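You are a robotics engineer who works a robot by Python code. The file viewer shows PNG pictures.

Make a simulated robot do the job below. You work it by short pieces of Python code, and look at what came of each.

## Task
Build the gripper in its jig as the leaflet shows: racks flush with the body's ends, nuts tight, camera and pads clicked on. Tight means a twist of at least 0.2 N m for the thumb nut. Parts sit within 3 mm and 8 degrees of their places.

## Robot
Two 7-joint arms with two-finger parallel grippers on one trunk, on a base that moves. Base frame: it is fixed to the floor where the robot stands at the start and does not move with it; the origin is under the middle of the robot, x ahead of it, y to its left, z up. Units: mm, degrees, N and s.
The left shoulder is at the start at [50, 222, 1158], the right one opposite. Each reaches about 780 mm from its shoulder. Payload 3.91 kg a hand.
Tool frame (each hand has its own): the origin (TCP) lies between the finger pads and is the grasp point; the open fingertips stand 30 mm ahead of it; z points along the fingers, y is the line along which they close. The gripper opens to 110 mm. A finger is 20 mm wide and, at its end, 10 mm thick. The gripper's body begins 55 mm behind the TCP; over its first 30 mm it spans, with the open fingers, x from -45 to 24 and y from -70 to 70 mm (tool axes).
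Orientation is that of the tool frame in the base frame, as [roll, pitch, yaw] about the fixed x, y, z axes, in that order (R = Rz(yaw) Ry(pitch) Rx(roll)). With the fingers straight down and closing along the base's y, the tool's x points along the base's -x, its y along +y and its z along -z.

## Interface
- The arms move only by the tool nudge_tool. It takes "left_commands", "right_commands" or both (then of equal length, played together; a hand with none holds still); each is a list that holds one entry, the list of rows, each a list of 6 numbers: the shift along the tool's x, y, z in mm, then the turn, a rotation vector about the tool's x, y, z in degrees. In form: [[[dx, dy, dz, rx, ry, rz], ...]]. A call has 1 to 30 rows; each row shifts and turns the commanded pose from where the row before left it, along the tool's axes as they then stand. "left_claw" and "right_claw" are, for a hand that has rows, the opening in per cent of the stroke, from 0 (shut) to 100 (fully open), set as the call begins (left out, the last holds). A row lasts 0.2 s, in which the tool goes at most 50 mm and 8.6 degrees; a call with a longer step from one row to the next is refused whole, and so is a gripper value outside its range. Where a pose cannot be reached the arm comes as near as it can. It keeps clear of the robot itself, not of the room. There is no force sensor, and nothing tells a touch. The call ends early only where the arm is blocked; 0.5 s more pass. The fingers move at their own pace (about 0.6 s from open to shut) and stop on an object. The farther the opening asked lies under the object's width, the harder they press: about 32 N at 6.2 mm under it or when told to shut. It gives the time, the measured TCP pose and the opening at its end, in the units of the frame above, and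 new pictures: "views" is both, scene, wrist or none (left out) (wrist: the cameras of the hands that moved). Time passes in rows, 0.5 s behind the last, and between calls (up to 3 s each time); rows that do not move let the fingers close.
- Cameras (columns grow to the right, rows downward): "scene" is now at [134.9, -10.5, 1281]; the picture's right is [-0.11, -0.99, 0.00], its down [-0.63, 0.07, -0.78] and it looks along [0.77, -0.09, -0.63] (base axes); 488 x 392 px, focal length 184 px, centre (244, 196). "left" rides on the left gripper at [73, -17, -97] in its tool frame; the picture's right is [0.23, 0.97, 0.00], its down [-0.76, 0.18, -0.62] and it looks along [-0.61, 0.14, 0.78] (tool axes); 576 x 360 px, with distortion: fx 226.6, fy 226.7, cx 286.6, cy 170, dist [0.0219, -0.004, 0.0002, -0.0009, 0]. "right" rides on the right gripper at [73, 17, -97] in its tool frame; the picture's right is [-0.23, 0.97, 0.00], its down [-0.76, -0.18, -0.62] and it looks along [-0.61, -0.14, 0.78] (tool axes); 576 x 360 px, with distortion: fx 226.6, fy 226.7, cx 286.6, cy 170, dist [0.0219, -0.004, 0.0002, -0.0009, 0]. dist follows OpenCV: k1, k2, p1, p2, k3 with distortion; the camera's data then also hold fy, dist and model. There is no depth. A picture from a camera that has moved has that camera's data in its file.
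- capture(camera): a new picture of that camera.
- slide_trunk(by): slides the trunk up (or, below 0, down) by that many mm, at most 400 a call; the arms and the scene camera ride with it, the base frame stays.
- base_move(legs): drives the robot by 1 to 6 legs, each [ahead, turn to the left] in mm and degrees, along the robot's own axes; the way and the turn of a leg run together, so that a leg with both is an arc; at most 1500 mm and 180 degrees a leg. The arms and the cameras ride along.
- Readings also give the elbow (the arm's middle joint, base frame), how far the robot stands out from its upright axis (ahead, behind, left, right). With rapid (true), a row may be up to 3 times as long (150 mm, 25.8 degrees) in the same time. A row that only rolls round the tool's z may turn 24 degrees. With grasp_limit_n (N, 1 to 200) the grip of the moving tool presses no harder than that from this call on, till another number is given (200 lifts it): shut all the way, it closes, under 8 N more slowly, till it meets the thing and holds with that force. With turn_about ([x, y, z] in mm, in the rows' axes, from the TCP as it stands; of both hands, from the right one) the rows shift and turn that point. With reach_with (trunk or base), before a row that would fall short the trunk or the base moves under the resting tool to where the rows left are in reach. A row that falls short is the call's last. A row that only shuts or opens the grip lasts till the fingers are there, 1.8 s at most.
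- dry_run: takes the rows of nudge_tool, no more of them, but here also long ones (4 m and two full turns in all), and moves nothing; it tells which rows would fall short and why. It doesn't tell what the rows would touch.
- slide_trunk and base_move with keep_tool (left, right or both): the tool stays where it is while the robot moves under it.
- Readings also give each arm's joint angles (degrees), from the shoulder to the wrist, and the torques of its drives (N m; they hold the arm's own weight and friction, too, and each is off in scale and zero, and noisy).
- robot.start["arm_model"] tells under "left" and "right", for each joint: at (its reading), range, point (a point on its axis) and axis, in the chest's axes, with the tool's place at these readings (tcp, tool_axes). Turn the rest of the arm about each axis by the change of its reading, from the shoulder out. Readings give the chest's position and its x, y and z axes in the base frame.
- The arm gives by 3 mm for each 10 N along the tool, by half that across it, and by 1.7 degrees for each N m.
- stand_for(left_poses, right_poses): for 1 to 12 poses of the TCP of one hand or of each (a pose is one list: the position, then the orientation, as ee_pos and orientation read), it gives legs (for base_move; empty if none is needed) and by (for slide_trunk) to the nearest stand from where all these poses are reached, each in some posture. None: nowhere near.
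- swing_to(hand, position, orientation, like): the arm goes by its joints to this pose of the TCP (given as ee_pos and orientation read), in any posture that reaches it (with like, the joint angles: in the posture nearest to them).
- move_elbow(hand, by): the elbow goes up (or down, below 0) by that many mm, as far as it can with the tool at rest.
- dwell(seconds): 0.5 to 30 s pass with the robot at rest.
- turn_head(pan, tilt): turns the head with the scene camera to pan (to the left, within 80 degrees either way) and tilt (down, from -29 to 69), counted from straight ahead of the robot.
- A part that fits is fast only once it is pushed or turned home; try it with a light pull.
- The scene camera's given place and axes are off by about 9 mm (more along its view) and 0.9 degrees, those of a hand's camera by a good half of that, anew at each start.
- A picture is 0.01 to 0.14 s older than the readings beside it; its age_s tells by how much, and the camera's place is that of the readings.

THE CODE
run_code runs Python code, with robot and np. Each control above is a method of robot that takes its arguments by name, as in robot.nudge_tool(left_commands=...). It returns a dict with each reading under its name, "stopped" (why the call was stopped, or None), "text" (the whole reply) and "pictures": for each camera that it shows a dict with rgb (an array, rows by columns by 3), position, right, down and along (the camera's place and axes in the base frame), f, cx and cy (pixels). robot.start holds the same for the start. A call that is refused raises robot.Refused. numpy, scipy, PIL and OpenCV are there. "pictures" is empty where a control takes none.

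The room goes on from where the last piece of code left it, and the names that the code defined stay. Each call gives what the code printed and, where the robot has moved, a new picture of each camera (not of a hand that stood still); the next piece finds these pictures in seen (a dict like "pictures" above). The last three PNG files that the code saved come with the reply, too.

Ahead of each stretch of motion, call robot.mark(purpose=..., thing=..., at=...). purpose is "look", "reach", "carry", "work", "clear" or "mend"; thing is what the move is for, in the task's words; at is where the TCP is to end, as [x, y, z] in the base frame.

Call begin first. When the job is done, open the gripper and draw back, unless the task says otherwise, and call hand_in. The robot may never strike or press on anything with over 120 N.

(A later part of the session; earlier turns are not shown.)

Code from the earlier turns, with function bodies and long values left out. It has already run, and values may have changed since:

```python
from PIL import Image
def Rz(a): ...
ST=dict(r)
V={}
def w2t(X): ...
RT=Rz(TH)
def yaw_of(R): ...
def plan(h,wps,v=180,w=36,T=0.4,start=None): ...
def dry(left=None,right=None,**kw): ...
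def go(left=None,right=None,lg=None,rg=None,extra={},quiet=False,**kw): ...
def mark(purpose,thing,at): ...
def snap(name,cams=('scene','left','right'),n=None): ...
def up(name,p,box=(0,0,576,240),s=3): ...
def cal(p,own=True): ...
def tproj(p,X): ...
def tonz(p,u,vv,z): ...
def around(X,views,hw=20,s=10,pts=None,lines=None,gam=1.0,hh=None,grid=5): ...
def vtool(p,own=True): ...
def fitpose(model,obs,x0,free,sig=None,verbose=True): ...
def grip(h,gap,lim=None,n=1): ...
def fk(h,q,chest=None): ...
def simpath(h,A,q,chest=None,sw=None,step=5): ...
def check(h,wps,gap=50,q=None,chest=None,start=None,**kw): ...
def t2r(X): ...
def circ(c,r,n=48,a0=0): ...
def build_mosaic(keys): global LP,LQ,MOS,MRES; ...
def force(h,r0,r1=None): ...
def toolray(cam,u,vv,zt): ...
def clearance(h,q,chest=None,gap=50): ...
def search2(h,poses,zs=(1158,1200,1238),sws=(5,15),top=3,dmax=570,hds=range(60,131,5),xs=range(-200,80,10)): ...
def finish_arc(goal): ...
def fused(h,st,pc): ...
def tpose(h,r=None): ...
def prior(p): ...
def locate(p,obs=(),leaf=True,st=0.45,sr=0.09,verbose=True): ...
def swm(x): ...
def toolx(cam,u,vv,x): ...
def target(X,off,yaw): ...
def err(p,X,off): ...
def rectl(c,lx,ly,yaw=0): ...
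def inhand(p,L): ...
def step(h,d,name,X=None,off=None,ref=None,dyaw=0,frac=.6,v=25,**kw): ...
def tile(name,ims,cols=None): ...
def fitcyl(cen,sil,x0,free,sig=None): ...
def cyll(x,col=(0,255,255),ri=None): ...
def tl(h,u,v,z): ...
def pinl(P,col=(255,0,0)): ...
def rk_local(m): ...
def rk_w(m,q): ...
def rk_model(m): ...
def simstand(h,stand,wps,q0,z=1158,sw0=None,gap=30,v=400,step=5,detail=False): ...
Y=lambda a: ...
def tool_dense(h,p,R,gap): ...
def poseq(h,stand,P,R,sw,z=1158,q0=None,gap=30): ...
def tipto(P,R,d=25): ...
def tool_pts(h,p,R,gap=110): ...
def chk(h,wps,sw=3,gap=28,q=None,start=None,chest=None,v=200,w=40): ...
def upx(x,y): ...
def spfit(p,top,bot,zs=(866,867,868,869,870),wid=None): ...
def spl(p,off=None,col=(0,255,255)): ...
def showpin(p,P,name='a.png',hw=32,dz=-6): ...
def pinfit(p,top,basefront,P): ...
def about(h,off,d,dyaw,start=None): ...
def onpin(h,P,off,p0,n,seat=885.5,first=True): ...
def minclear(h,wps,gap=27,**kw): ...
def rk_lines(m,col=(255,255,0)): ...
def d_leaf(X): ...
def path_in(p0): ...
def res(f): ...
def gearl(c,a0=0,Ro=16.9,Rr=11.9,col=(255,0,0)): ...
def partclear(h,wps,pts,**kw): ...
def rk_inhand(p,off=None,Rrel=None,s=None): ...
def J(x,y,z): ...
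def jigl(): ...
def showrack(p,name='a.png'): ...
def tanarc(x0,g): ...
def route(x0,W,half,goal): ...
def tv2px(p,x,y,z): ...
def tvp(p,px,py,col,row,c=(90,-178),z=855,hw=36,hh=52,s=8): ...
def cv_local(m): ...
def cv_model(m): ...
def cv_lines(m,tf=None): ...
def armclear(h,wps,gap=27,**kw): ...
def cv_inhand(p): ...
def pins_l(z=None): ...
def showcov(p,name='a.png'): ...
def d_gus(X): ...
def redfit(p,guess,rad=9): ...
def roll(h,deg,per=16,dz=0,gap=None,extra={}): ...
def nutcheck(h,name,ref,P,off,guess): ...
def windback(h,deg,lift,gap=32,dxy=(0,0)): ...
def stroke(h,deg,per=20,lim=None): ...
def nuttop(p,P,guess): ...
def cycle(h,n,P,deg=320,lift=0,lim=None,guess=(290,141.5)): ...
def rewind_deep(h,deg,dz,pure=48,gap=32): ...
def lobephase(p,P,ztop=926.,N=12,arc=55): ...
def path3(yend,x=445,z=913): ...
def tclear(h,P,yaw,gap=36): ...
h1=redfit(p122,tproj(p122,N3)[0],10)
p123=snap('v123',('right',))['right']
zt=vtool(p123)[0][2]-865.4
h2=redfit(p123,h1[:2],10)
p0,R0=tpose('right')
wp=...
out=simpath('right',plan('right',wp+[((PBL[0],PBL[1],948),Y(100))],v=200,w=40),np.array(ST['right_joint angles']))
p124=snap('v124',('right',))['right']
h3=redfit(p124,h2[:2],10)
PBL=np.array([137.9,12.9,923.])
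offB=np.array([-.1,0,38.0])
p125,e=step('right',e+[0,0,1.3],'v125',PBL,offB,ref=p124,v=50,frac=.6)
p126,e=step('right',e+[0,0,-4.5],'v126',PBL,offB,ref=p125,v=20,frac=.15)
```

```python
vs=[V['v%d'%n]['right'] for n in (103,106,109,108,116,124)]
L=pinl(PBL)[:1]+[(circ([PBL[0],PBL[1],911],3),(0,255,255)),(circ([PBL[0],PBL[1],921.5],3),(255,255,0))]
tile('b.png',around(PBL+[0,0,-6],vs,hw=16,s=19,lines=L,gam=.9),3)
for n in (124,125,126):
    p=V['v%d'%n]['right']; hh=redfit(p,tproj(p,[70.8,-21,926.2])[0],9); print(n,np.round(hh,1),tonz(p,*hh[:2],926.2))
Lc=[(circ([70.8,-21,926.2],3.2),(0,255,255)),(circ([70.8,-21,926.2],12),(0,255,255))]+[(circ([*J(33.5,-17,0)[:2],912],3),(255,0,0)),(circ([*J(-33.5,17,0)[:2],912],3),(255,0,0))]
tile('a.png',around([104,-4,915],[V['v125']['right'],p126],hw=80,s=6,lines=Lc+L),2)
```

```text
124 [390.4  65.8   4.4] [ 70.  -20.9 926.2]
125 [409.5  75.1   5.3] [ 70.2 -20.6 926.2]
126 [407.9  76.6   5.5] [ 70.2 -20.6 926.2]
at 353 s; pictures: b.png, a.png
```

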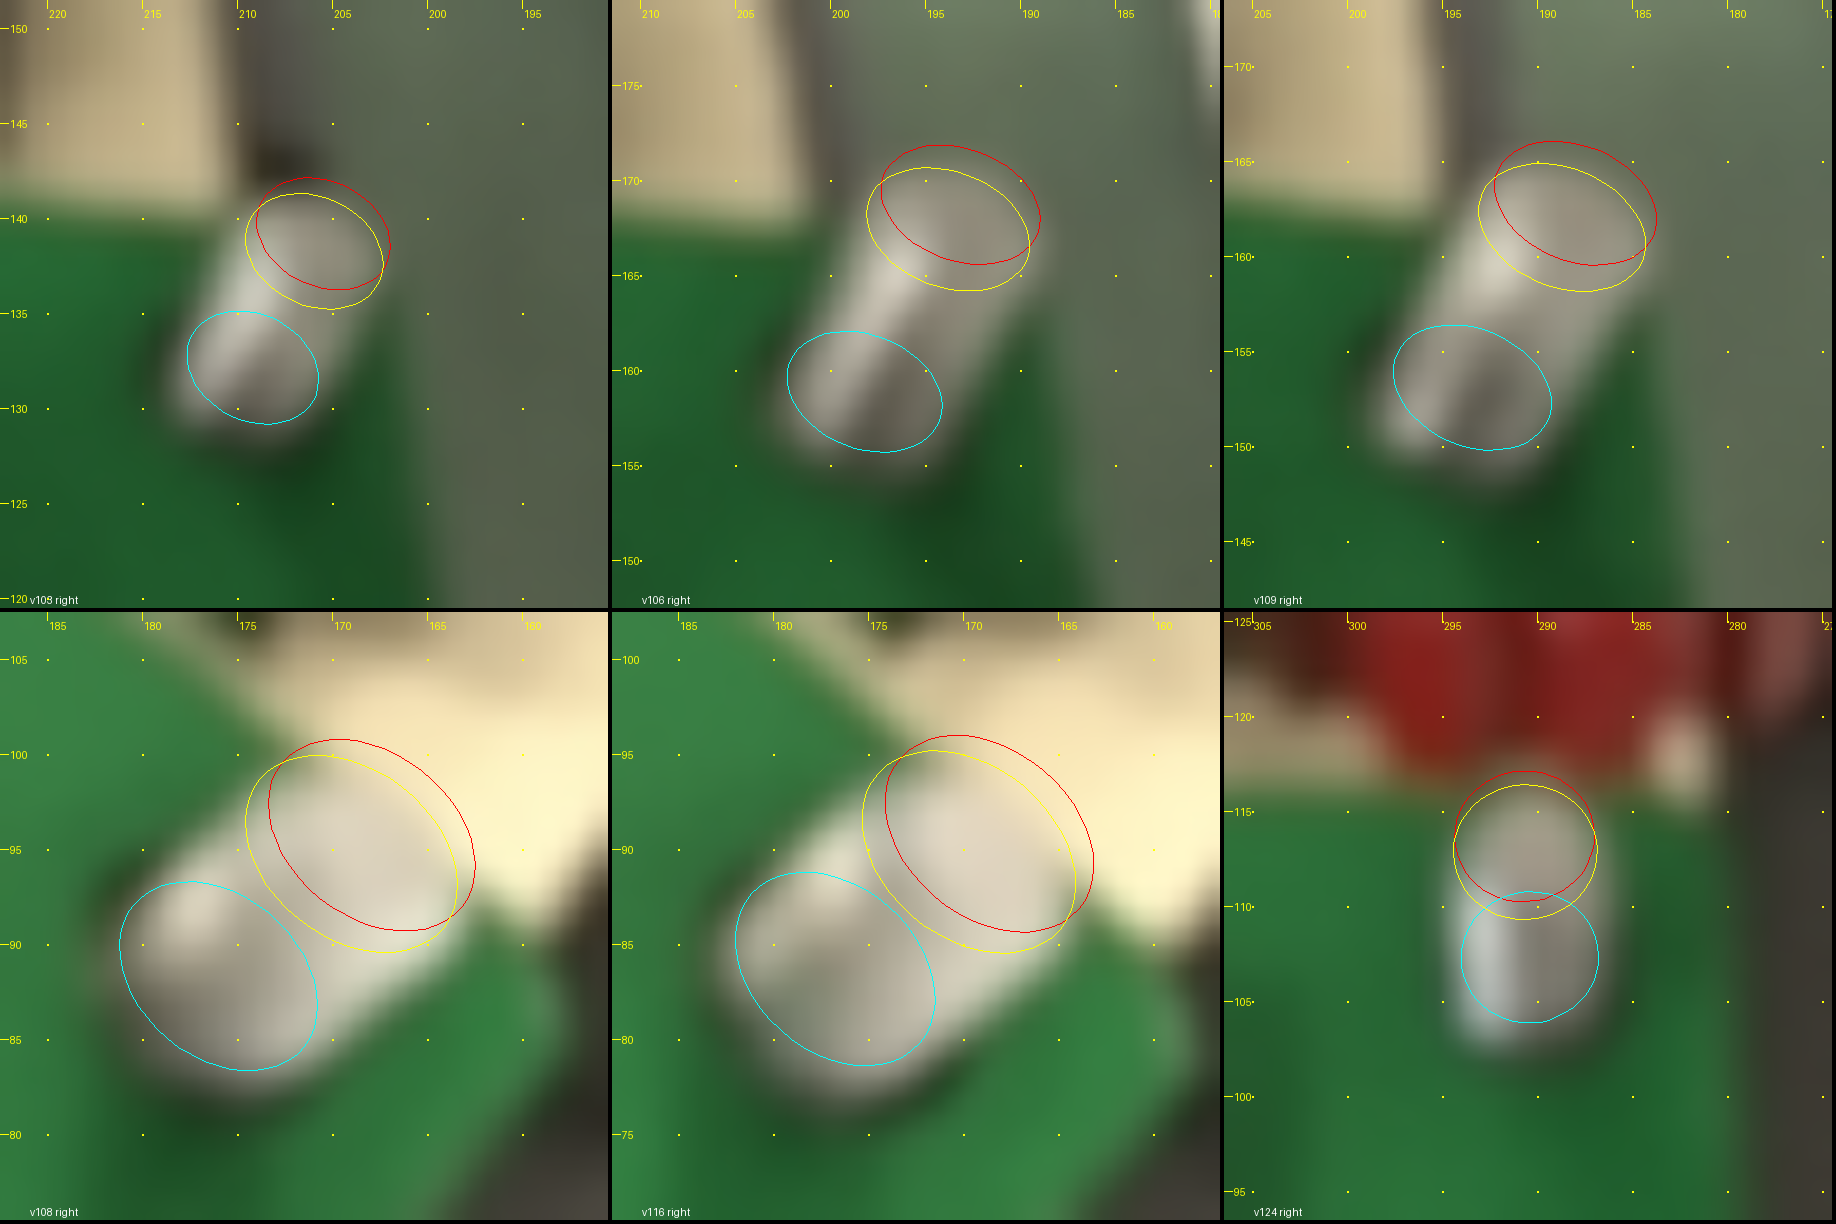

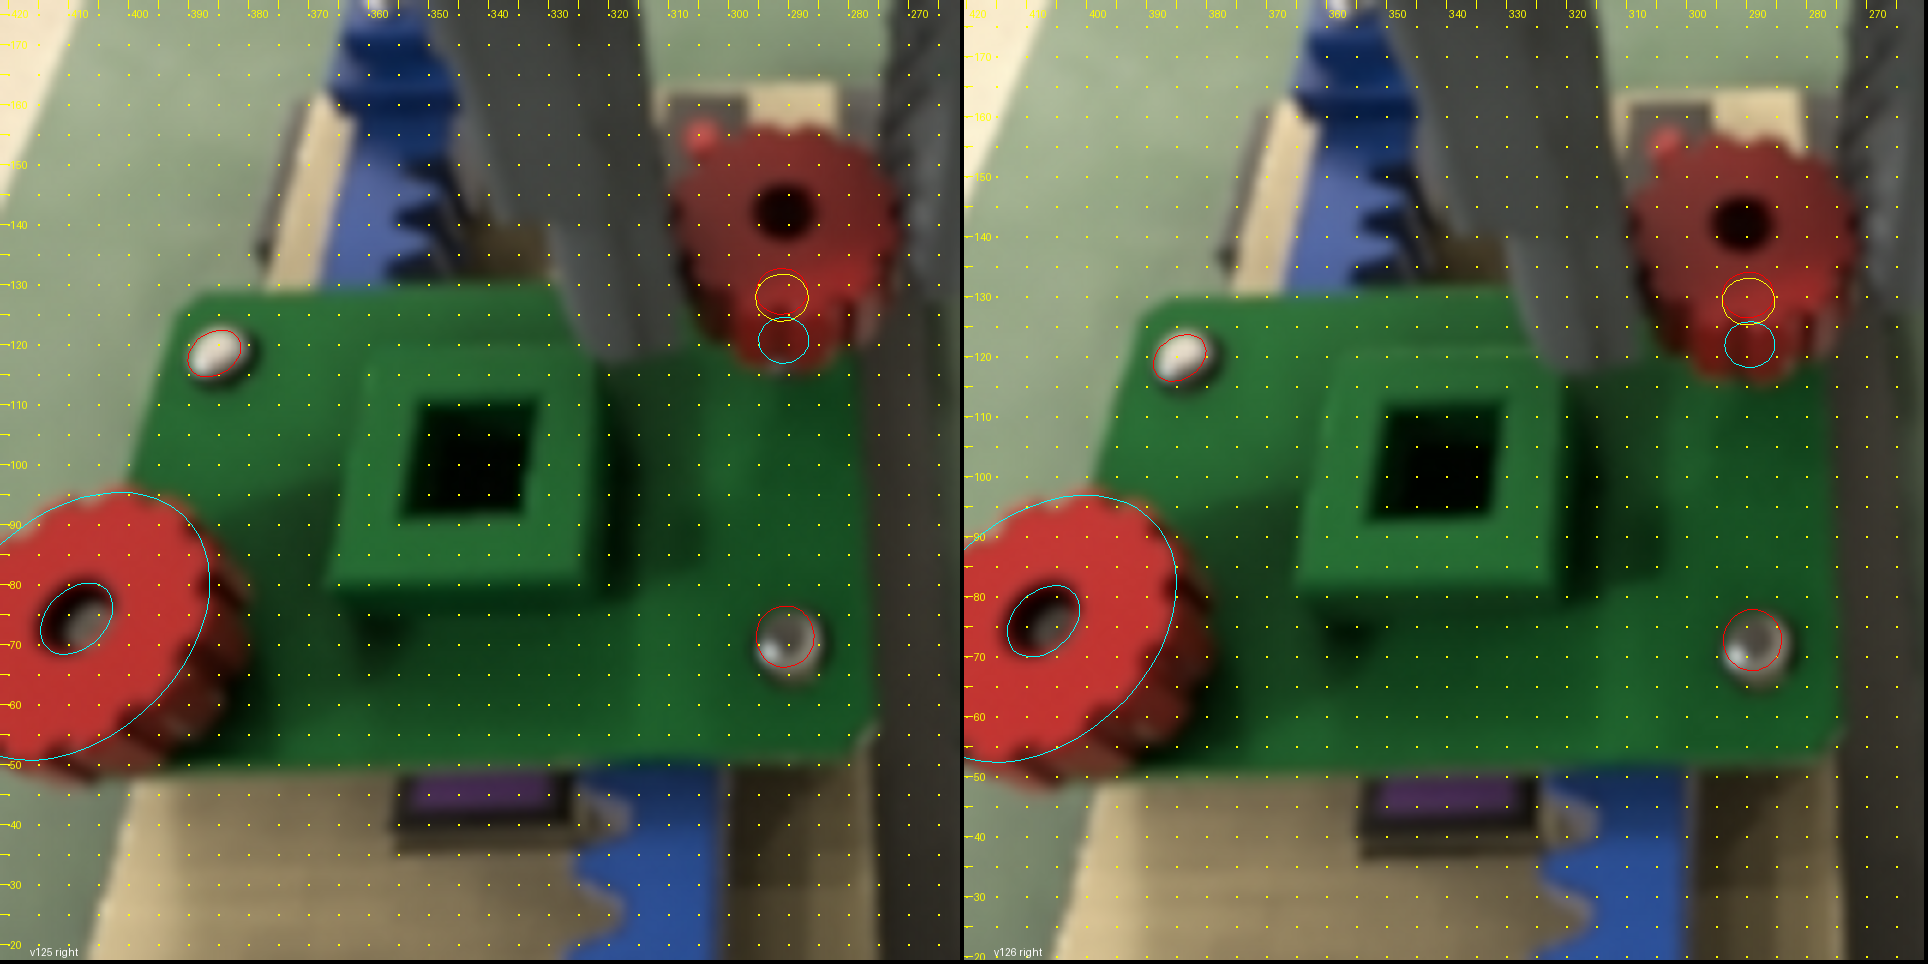

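```python
PBL=np.array([137.85,12.65,923.])
p127,e=step('right',[.7,-.5,0],'v127',PBL,offB,ref=p125,v=8)
print(redfit(p127,h2[:2],10))
```

```text
right [137.86, 12.56, 955.38] read [138.3  11.  955.6] yaw 100.12 z-axis [-0.26, -0.02] gap 23.8 
   q [83.8, 36.4, -78.6, 56.5, -98.2, 93.5, -158.3] tq [16.04, 0.51, 5.27, 0.93, 0.09, -0.22, 0.01] elb [ 274.6 -239.7 1129.5]
t 353.0 stopped None base [ -34.1 -617.7] 102.7 chest [ -35.6 -619.  1153.3]
('v127', 'right') n 61 corr [ 0.  -0.3  0.7] rms 0.13 pts [] tool [137.71, 12.46, 956.17]
part at [137.49, 12.64, 918.17] yaw 100.18 error [0.36, 0.01, 4.83]
force ([0.7, -0.3, -1.2], -0.03)
(np.float64(290.72523797272964), np.float64(142.11482720178375), np.float64(4.83163812136019))
at 353 s; pictures: scene, right
```

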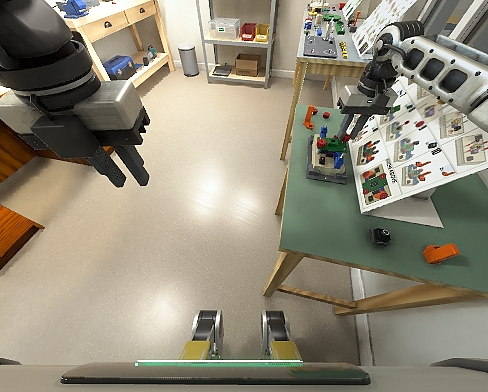

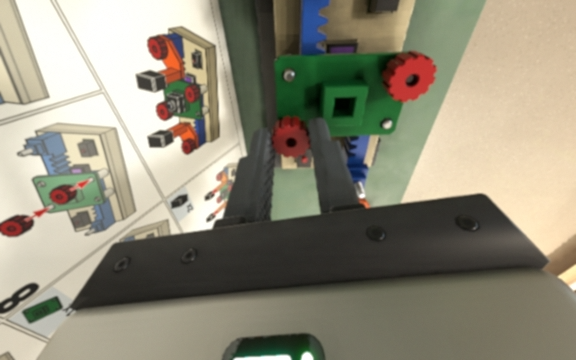

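```python
p128,e=step('right',[.15,0,-3.6],'v128',PBL,offB,ref=p125,v=20,frac=.15)
f=force('right',p125['st']); assert 2<f[0][2]<9 and e[2]>5.5
mark('work','thumb nut',[PBL[0],PBL[1],950])
roll('right',321,per=20)
p129,e=nutcheck('right','v129',p125,PBL,offB,h2[:2]); print(clearance('right',ST['right_joint angles'],None,24))
```

```text
right [138.12, 12.62, 954.06] read [139.2  11.6 954.1] yaw 100.21 z-axis [-0.08, 0.09] gap 23.8 
   q [83.7, 36.4, -78.7, 56.7, -98.4, 93.2, -158.2] tq [13.08, 0.59, 4.36, 0.6, 0.04, -0.3, 0.05] elb [ 274.6 -239.7 1129.5]
t 353.8 stopped None base [ -34.2 -617.7] 102.7 chest [ -35.8 -619.  1153.4]
('v128', 'right') n 61 corr [-0.5 -0.4  0.4] rms 0.14 pts [] tool [137.54, 12.35, 954.6]
part at [137.44, 12.63, 916.6] yaw 100.21 error [0.41, 0.02, 6.4]
force ([0.8, -0.8, 3.9], 0.01)
right [138.13, 12.61, 953.01] read [137.5  11.4 952.5] yaw 138.80 z-axis [0.01, 0.18] gap 23.8 
   q [75.2, 34.1, -61.1, 56.6, -111.8, 99.5, 161.2] tq [13.34, 0.76, 3.98, 1.18, -0.01, 0.17, 0.06] elb [ 264.6 -244.6 1101.2]
t 357.7 stopped None base [ -34.1 -617.7] 102.7 chest [ -34.9 -619.2 1159.3]
('v129', 'right') n 102 corr [-0.2 -0.2  0.6] rms 0.23 pts [] tool [137.72, 12.31, 953.66]
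part at [137.61, 12.53, 915.66] yaw 139.01 error [0.24, 0.12, 7.34]
hole [290.8 141.8   4.7] force ([-0.2, 1.4, 2.9], 0.01) tq7 0.06 tips z 924.0
(np.float64(13.379304156270393), np.float64(55.62216444975951), np.float64(253.98906460964224))
at 358 s; pictures: scene, right
```

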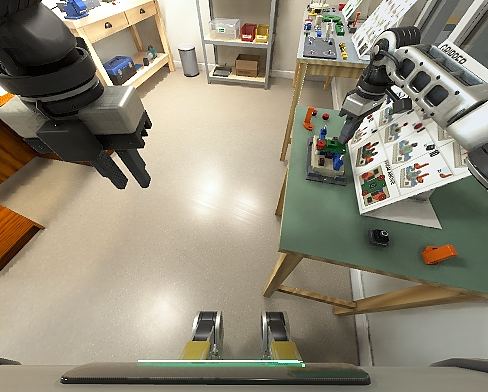

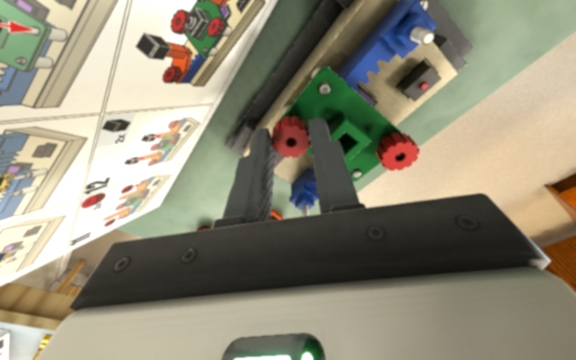

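```python
PBL=np.array([137.65,12.6,923.])
def rundown(h,n,P,k,tips=923.4,relieve=0,deg=321,guess=(290.5,141.5),lim=15):
    lift=relieve
    for i in range(k):
        a,b=cycle(h,n+2*i,P,deg=deg,lift=lift,lim=lim,guess=guess)
        lift=float(np.clip(tips-(vtool(a)[0][2]-29.7),-1,1))*.8
        if abs(ST[h+'_joint torques'][6])>.11 or ST[h+'_finger_gap']<22: print('torque or lost'); break
    return a,b,lift
a,b,lift=rundown('right',130,PBL,3,relieve=.8)
tile('b.png',around(PBL+[0,0,0],[a,b],hw=42,s=10,gam=.8),2)
```

```text
right [137.79, 13.03, 953.25] read [137.1  11.5 952.8] yaw 100.46 z-axis [-0.32, -0.04] gap 31.9 
   q [83.1, 36.4, -78.6, 56.5, -98.5, 92.7, -158.5] tq [15.73, 1.11, 4.91, 0.66, 0.03, -0.02, -0.01] elb [ 273.5 -246.  1131.7]
t 361.6 stopped None base [ -34.1 -617.7] 102.7 chest [ -34.9 -619.  1158.9]
('v130', 'right') n 58 corr [-0.7 -0.7  0.6] rms 0.17 pts [] tool [136.99, 12.46, 954.02]
nut top [137.4  12.6 930.1] tips 924.3
right [137.63, 12.58, 952.08] read [137.8  11.5 952.3] yaw 139.03 z-axis [0.05, 0.02] gap 23.5 
   q [75.3, 34.1, -61.3, 56.6, -111.6, 99.6, 161.1] tq [18.18, 1.87, 5.55, 2.21, -0.09, 0.14, 0.02] elb [ 267.6 -245.8 1100.6]
t 366.6 stopped None base [ -34.1 -617.7] 102.7 chest [ -35.5 -619.  1157.1]
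('v131', 'right') n 98 corr [ 0.2 -0.3  1.3] rms 0.19 pts [] tool [137.91, 12.43, 953.45]
nut top [137.7  12.7 928.5] tips 923.7 force ([-0.5, 0.7, -4.8], 0.02) tq7 0.02
right [138.86, 12.67, 952.45] read [138.1  12.  953. ] yaw 100.18 z-axis [-0.02, 0.15] gap 32.6 
   q [83.0, 36.4, -78.7, 56.6, -98.6, 92.6, -158.3] tq [14.94, 0.21, 4.87, 0.39, -0.05, -0.09, 0.04] elb [ 273.2 -245.4 1130.4]
t 371.2 stopped None base [ -34.1 -617.7] 102.7 chest [ -35.5 -619.3 1157.1]
('v132', 'right') n 59 corr [-1.2 -0.3  0.5] rms 0.17 pts [] tool [137.48, 12.51, 953.12]
nut top [138.   12.6 929.1] tips 923.4
right [138.09, 12.1, 951.15] read [139.   10.2 951.2] yaw 139.31 z-axis [-0.17, -0.07] gap 23.7 
   q [75.5, 34.2, -61.8, 56.8, -111.1, 99.3, 160.8] tq [17.22, 1.0, 4.97, 1.62, 0.01, 0.02, -0.04] elb [ 267.2 -245.1 1102.4]
t 375.8 stopped None base [ -34.1 -617.7] 102.7 chest [ -35.1 -619.  1156.2]
('v133', 'right') n 97 corr [-0.4  0.   0.9] rms 0.22 pts [] tool [137.62, 12.2, 952.08]
nut top [137.4  12.4 927.5] tips 922.4 force ([-0.1, 0.7, -3.6], -0.09) tq7 -0.04
right [137.97, 12.41, 953.21] read [137.9  11.9 953.7] yaw 100.44 z-axis [-0.31, 0.13] gap 31.7 
   q [83.3, 36.5, -78.8, 56.7, -98.3, 92.7, -158.5] tq [15.76, 0.88, 4.92, 0.31, 0.04, -0.01, 0.0] elb [ 275.2 -242.1 1131.7]
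t 379.7 stopped None base [ -34.1 -617.7] 102.7 chest [ -35.1 -619.2 1156.2]
('v134', 'right') n 58 corr [-0.4 -0.5  0.2] rms 0.16 pts [] tool [137.5, 11.98, 953.45]
nut top [137.7  12.6 927.7] tips 923.7
right [138.27, 12.72, 952.18] read [138.1  11.2 953.2] yaw 139.20 z-axis [0.1, 0.14] gap 23.9 
   q [76.0, 34.2, -62.5, 56.5, -110.7, 99.2, 161.1] tq [18.12, 1.25, 5.38, 2.18, -0.09, 0.1, 0.05] elb [ 269.4 -246.2 1102.9]
t 385.0 stopped None base [ -34.1 -617.7] 102.7 chest [ -35.1 -618.9 1155.7]
('v135', 'right') n 95 corr [-0.6  0.2  0.9] rms 0.19 pts [] tool [137.68, 12.9, 953.05]
nut top [137.8  12.8 928.2] tips 923.4 force ([-0.2, 0.5, -4.4], 0.03) tq7 0.05
at 385 s; pictures: scene, b.png
```

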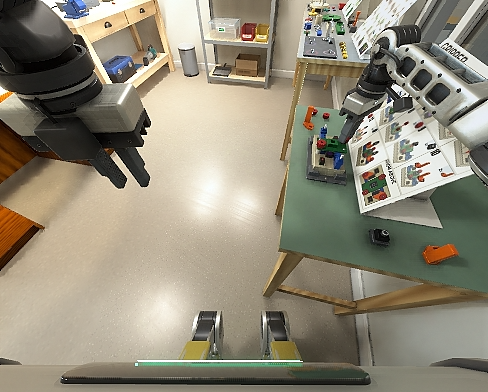

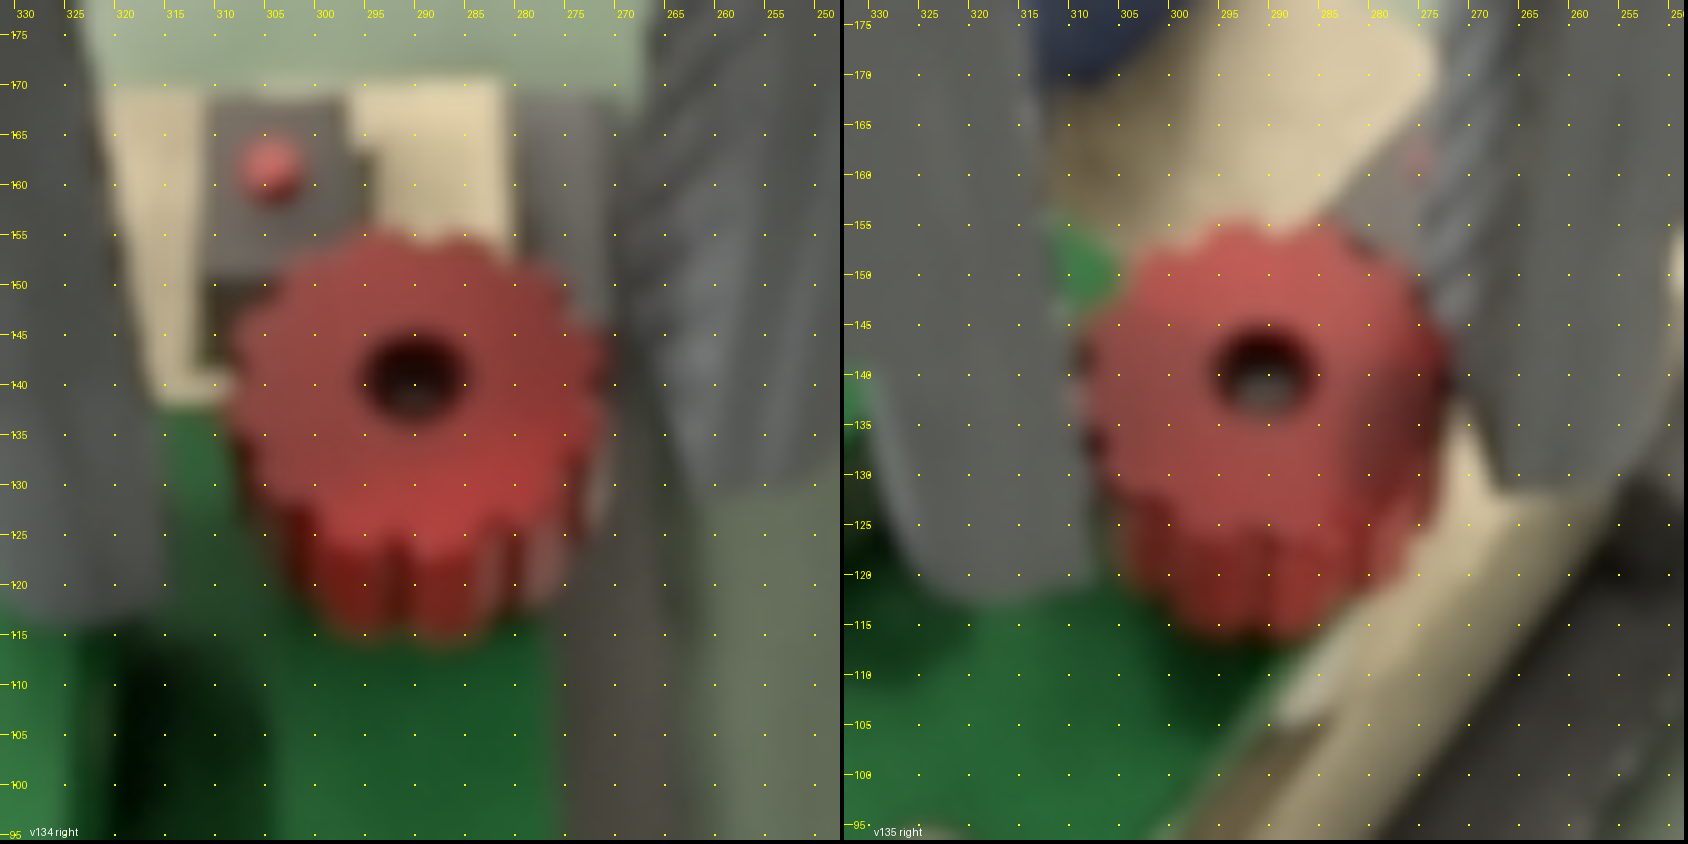

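```python
def tighten(h,n,P,first=150,inc=36,tq=.3,lift=0,deg=321,sgn=1,lim=32,ztop=926.3):
    windback(h,deg,lift); a=snap('v%d'%n,(h,))[h]; locate(a); print('tips %.1f'%(vtool(a)[0][2]-29.7),lobephase(a,P,ztop))
    stroke(h,first,per=20,lim=lim); tot=first
    while tot<deg-5:
        t=ST[h+'_joint torques'][6]*sgn; print('  total',tot,'tq',t)
        if t>=tq or ST[h+'_finger_gap']<22: break
        d=min(inc if t<.1 else 14,deg-tot); roll(h,d,per=12 if t<.1 else 7); tot+=d
    b=snap('v%d'%(n+1),(h,))[h]; locate(b); print('total',tot,'tips %.1f'%(vtool(b)[0][2]-29.7),'force',force(h,a['st']),'tq7',ST[h+'_joint torques'][6],lobephase(b,P,ztop))
    return a,b
a,b=tighten('right',136,PBL,lift=-.7)
tile('b.png',around(PBL+[0,0,0],[a,b],hw=42,s=10,gam=.8),2)
```

```text
right [138.29, 13.06, 951.31] read [139.   11.9 951.7] yaw 100.27 z-axis [-0.17, 0.26] gap 31.6 
   q [83.3, 36.5, -79.0, 56.7, -98.3, 92.5, -158.2] tq [15.02, 0.26, 5.07, 0.47, -0.04, -0.08, 0.03] elb [ 274.5 -241.  1130.2]
t 389.6 stopped None base [ -34.1 -617.7] 102.7 chest [ -35.1 -619.2 1155.7]
('v136', 'right') n 53 corr [-0.9 -0.7  1.1] rms 0.12 pts [] tool [137.22, 12.45, 952.43]
tips 922.7 (np.float64(17.8), 'amp 0.39', 'R 12.41', 'res 0.23')
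right [139.16, 12.63, 951.2] read [140.3  11.7 951.7] yaw -49.30 z-axis [0.02, 0.05] gap 23.4 
   q [80.9, 35.8, -73.9, 56.4, -102.2, 94.8, -9.2] tq [15.63, 0.35, 5.37, 1.33, -0.02, -0.49, 0.32] elb [ 272.  -241.9 1120.2]
t 392.1 stopped None base [ -34.1 -617.7] 102.7 chest [ -35.  -619.4 1155.7]
  total 150 tq 0.32
('v137', 'right') n 40 corr [-0.7 -0.   0.2] rms 0.16 pts [] tool [138.55, 12.61, 951.47]
total 150 tips 921.8 force ([1.5, -1.5, -0.4], 0.28) tq7 0.32 (np.float64(27.5), 'amp 0.44', 'R 11.49', 'res 0.10')
at 392 s; pictures: scene, right, b.png
```

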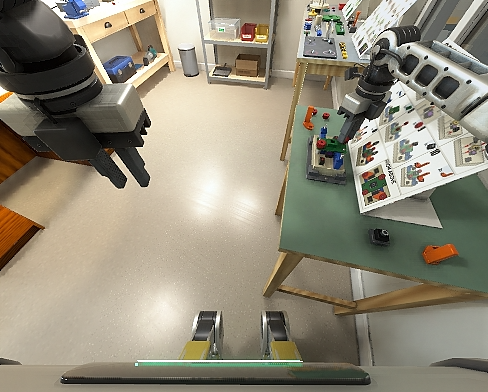

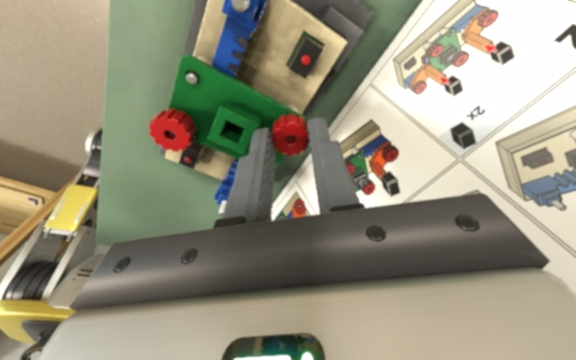

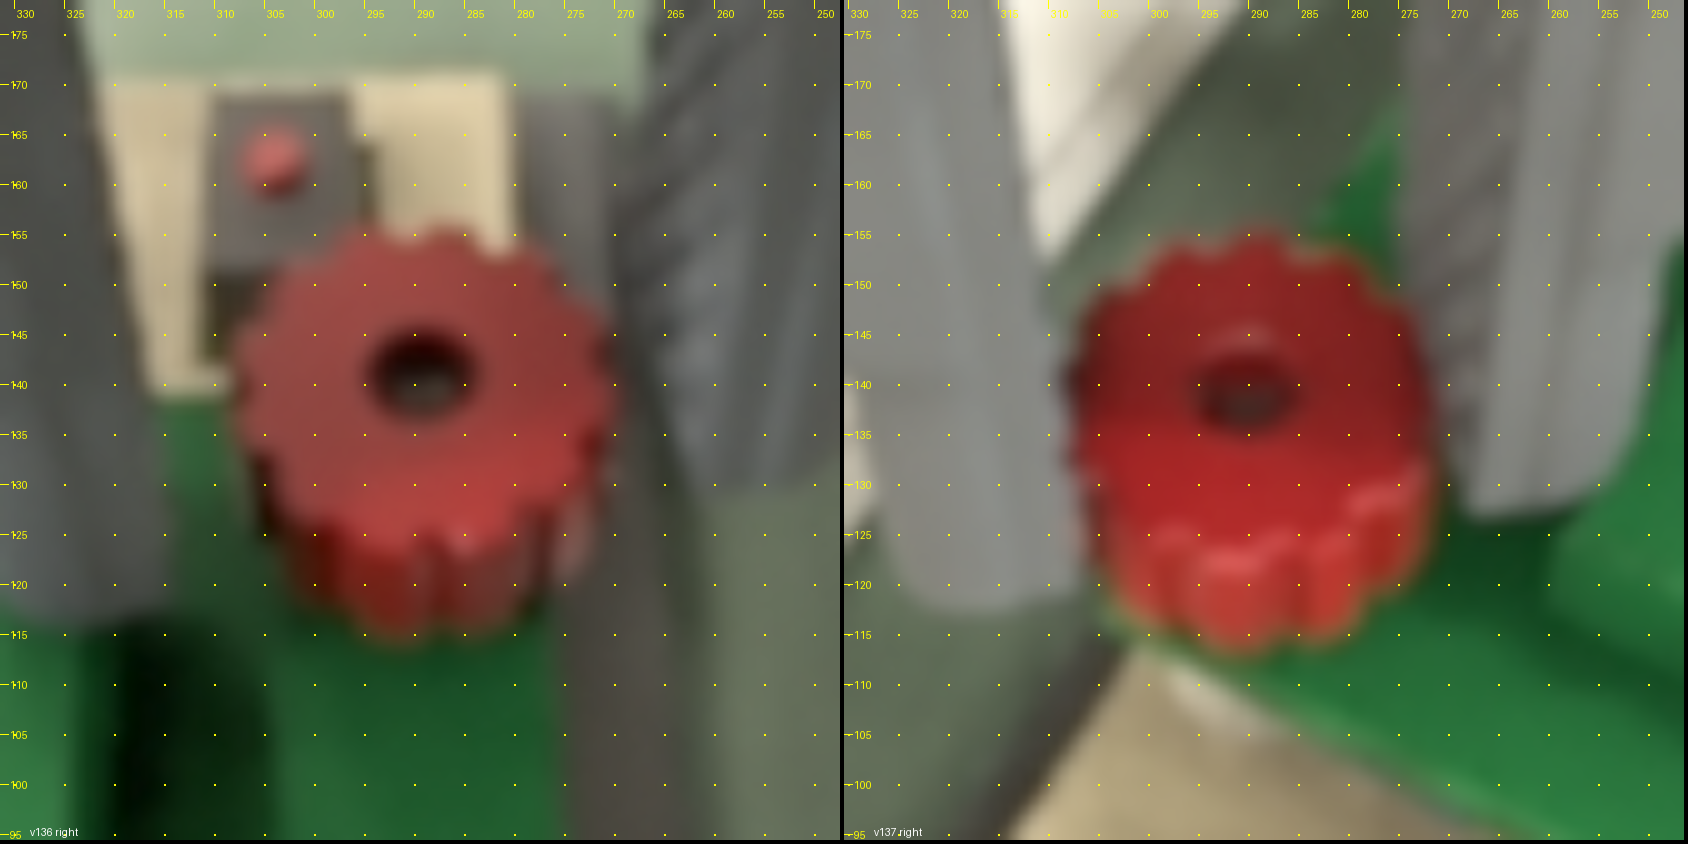

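```python
C0=np.array([218,-254,875.])
cand=[]
for n,d in V.items():
    for c,p in d.items():
        try:
            q=cal(p); o=w2t(q['position']); uv=tproj(p,C0)[0]; dd=np.linalg.norm(o-C0); al=(RT.T@np.array(q['along']))@(C0-o)
            H,W=p['rgb'].shape[:2]
            if al>0 and 10<uv[0]<W-10 and 10<uv[1]<(H-10 if c=='scene' else 215): cand.append((round(dd),n,c,np.round(uv).tolist(),np.round(o).tolist()))
        except Exception as ex: pass
cand.sort(); 
for c in cand[:30]: print(c)
```

```text
(221, 'v6', 'right', [295.0, 190.0], [66.0, -270.0, 1034.0])
(226, 'v83', 'right', [349.0, 132.0], [413.0, -278.0, 987.0])
(226, 'v84', 'right', [344.0, 135.0], [413.0, -278.0, 987.0])
(240, 'v28', 'right', [557.0, 103.0], [48.0, -171.0, 1023.0])
(251, 'v5', 'right', [292.0, 160.0], [70.0, -259.0, 1077.0])
(299, 'v99', 'right', [237.0, 103.0], [91.0, -78.0, 1081.0])
(302, 'v4', 'right', [302.0, 103.0], [78.0, -263.0, 1142.0])
(341, 'v43', 'right', [107.0, 210.0], [63.0, -7.0, 1052.0])
(345, 'v42', 'right', [106.0, 207.0], [65.0, -4.0, 1057.0])
(347, 'v3', 'right', [305.0, 34.0], [79.0, -268.0, 1193.0])
(353, 'v69', 'left', [19.0, 172.0], [-3.0, -46.0, 1055.0])
(357, 'v68', 'left', [28.0, 169.0], [-4.0, -47.0, 1063.0])
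(362, 'v67', 'left', [29.0, 164.0], [-4.0, -43.0, 1069.0])
(363, 'v71', 'left', [34.0, 161.0], [-3.0, -44.0, 1074.0])
(377, 'v54', 'left', [86.0, 152.0], [24.0, 35.0, 1020.0])
(379, 'v53', 'left', [88.0, 150.0], [23.0, 36.0, 1023.0])
(386, 'v52', 'left', [91.0, 142.0], [24.0, 38.0, 1034.0])
(395, 'v13', 'right', [219.0, 162.0], [21.0, -94.0, 1178.0])
(396, 'v81', 'right', [330.0, 173.0], [-37.0, -295.0, 1175.0])
(412, 'v27', 'right', [542.0, 12.0], [-57.0, -212.0, 1178.0])
(416, 'v61', 'left', [136.0, 208.0], [-35.0, 44.0, 1016.0])
(419, 'v60', 'left', [139.0, 204.0], [-36.0, 44.0, 1023.0])
(423, 'v59', 'left', [142.0, 199.0], [-38.0, 44.0, 1032.0])
(424, 'v63', 'left', [143.0, 196.0], [-36.0, 44.0, 1039.0])
(460, 'v46', 'right', [309.0, 209.0], [-128.0, -282.0, 1176.0])
(528, 'v81', 'scene', [370.0, 224.0], [-44.0, -495.0, 1265.0])
(530, 'v82', 'scene', [383.0, 232.0], [-52.0, -496.0, 1262.0])
(530, 'v94', 'scene', [383.0, 232.0], [-51.0, -495.0, 1262.0])
(530, 'v98s', 'scene', [383.0, 232.0], [-52.0, -496.0, 1262.0])
(532, 'v85', 'scene', [382.0, 232.0], [-51.0, -495.0, 1265.0])
at 392 s; pictures: none, as the robot has not moved
```

```python
vs=[V['v6']['right'],V['v83']['right'],V['v28']['right'],V['v99']['right'],V['v107']['right'],V['v4']['right']]
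tile('a.png',around(C0+[0,0,-3],vs,hw=32,s=10,gam=.6),3)
M=Image.fromarray((np.clip(MOS,0,1)*255).astype(np.uint8))
a_=M.crop((515,248,675,420)).resize((960,1032),Image.LANCZOS); b_=M.crop((390,425,600,600)).resize((1050,875),Image.LANCZOS)
tile('b.png',[a_,b_],2)
```

```text
at 392 s; pictures: a.png, b.png
```

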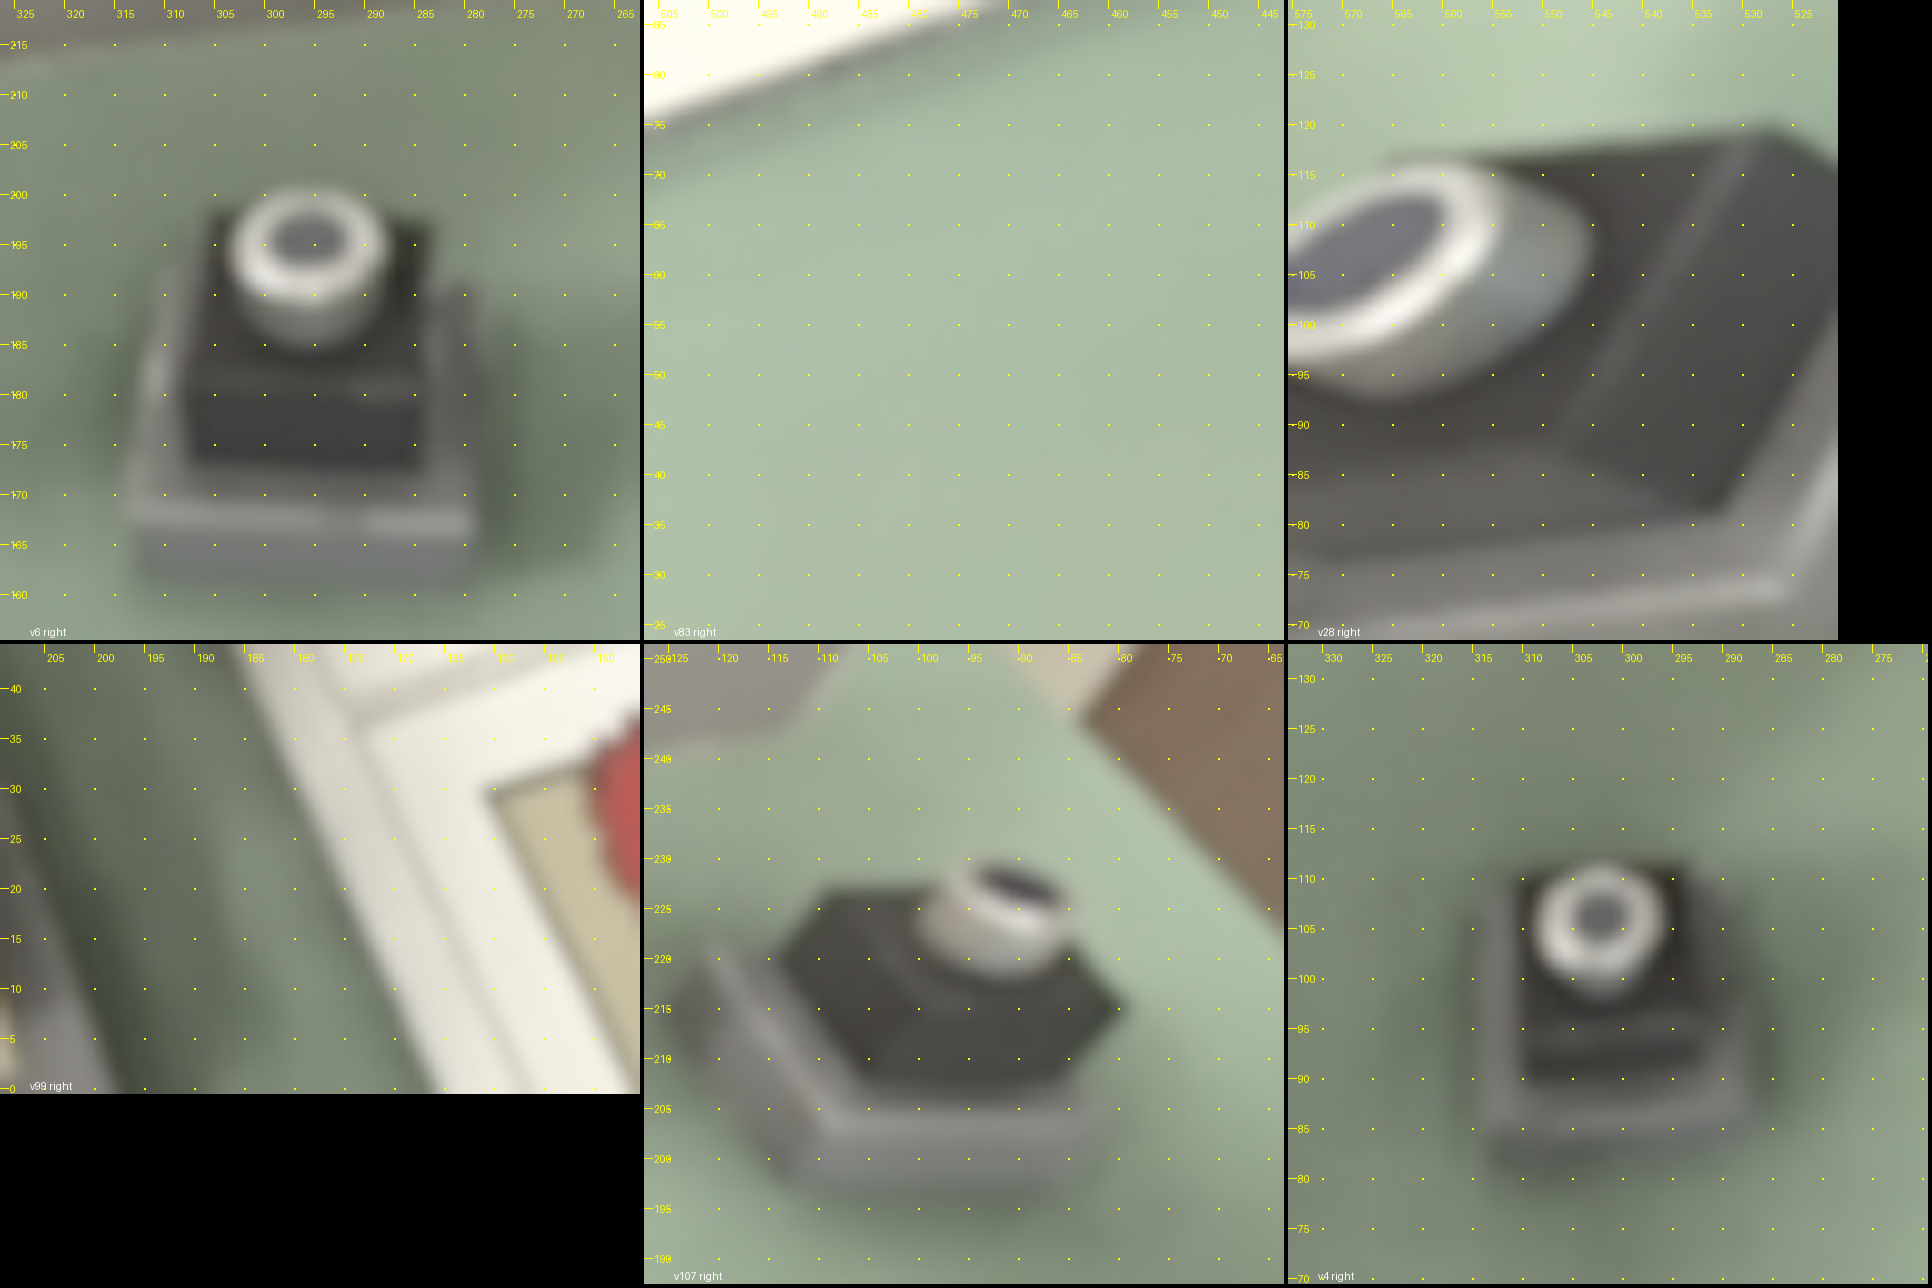

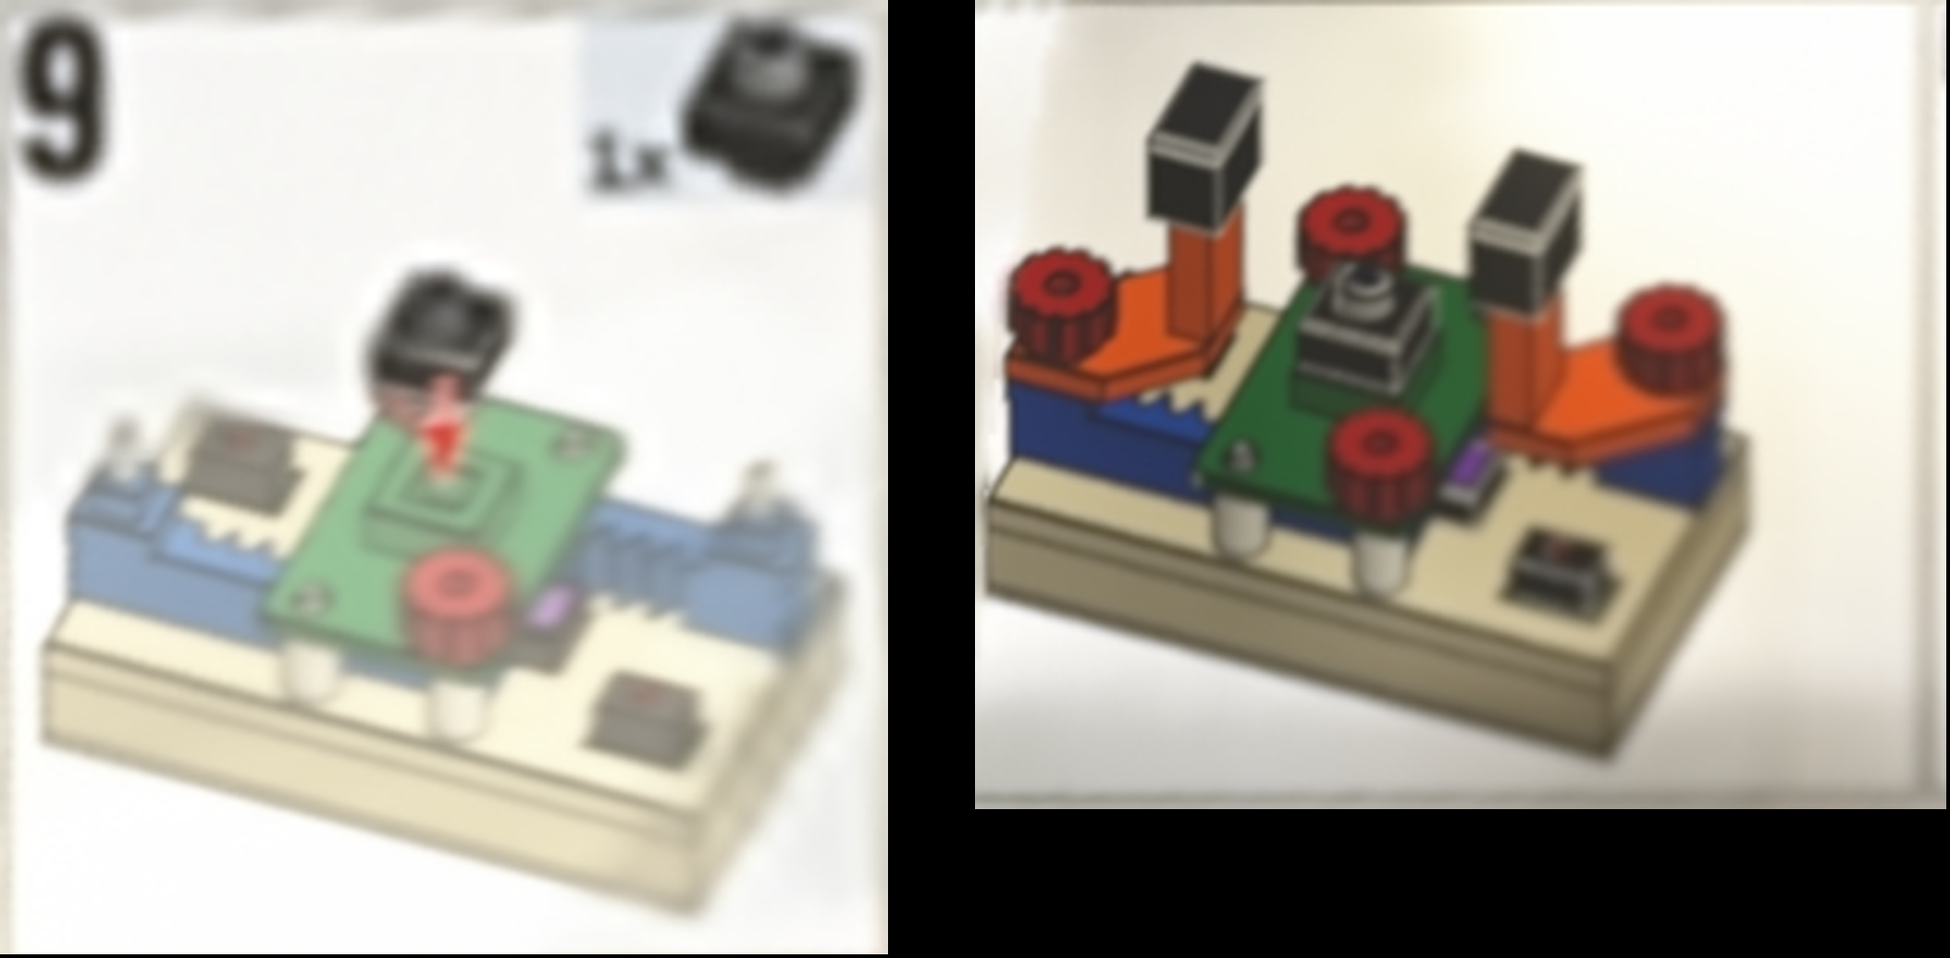

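```python
for n in ('v83','v99','v6'):
    p=V[n]['right']; print(n,tproj(p,C0),tproj(p,C0+[0,0,-3]),vtool(p)[0],yaw_of(vtool(p)[1]))
```

```text
v83 [[349.3 131.7]] [[475.2  55.7]] [ 441.3 -207.4  888.9] 79.03596166541264
v99 [[237.4 103.4]] [[177.5  13. ]] [104.8  -3.6 982.8] 89.44081198761755
v6 [[295.3 189.9]] [[295.3 187.8]] [ 141.1 -263.6  936. ] 14.92947707326102
at 392 s; pictures: none, as the robot has not moved
```

```python
def cam_model(x):
    R=Rz(x['a']); c=np.array([x['x'],x['y'],0]); s=x['s']/2; hs=x['hs']/2; M={}
    for nm,(i,j) in dict(FL=(1,1),FR=(1,-1),NL=(-1,1),NR=(-1,-1)).items():
        M['t'+nm]=c+R@[i*s,j*s,x['zt']]; M['b'+nm]=c+R@[i*s,j*s,x['zb']]; M['h'+nm]=c+R@[i*hs,j*hs,x['zb']]; M['g'+nm]=c+R@[i*hs,j*hs,850.8]
    M['lens']=c+[0,0,x['zl']]; return M
def cam_lines(x):
    M=cam_model(x); o=['FL','FR','NR','NL','FL']
    return [([M[k+n] for n in o],col) for k,col in (('t',(0,255,255)),('b',(255,255,0)),('h',(0,255,0)))]+[(circ(M['lens'],7.2),(255,0,0)),(circ(M['lens'],3.7),(255,0,0))]
R6,R28,R107,R4=[V[n]['right'] for n in('v6','v28','v107','v4')]
obs=[(R6,'tFL',305.5,198.3),(R6,'tFR',283,197.5),(R6,'tNL',308.3,180.7),(R6,'tNR',283.8,179.7),(R6,'bNL',307.5,172.7),(R6,'bNR',284,172),(R6,'lens',295.8,195.3),(R6,'hNL',313.7,167.7),(R6,'hNR',279,166.5),(R6,'gNL',313,161.3),(R6,'gNR',279,160),
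(R28,'tFL',526.8,119.7),(R28,'tNL',547,86.5),(R28,'bNL',531.7,81),(R28,'lens',568.5,107.5),(R107,'lens',89.7,227),(R107,'tFL',109.5,227),(R107,'bFL',114,219.7),(R107,'bNL',105,208),(R107,'bNR',85.5,208),(R107,'tNR',79,215),(R4,'lens',302,106)]
CM=fitpose(cam_model,obs,dict(x=218,y=-254,a=10,s=24,hs=34,zt=876,zb=864,zl=885),['x','y','a','s','hs','zt','zb','zl'])
tile('a.png',around(C0+[0,0,-3],[R6,R28,R107,R4,V['v5']['right'],V['v71']['left']],hw=32,s=10,gam=.6,lines=cam_lines(CM)),3)
```

```text
{'x': '215.48+-0.13', 'y': '-256.67+-0.08', 'a': '-13.67+-0.37', 's': '12.07+-0.12', 'hs': '31.97+-0.25', 'zt': '868.32+-0.16', 'zb': '860.01+-0.17', 'zl': '884.77+-0.18'} res [ -8.9  -9.5   2.  -11.2  -7.9  -0.5   4.8  -2.2  -7.4   2.    4.5   0.   -2.9  -0.1  -0.8   1.8   2.6  -4.5  -0.9   2.6   2.8  -3.6  30.3 -24.4  -6.5   6.9
  -1.4   8.   -4.6   5.7  -5.    0.4  -8.5  -7.   -8.7  -5.   -2.1   0.4   6.3  -1.1   8.1  -2.8  -1.8  -0.5]
at 392 s; pictures: a.png
```

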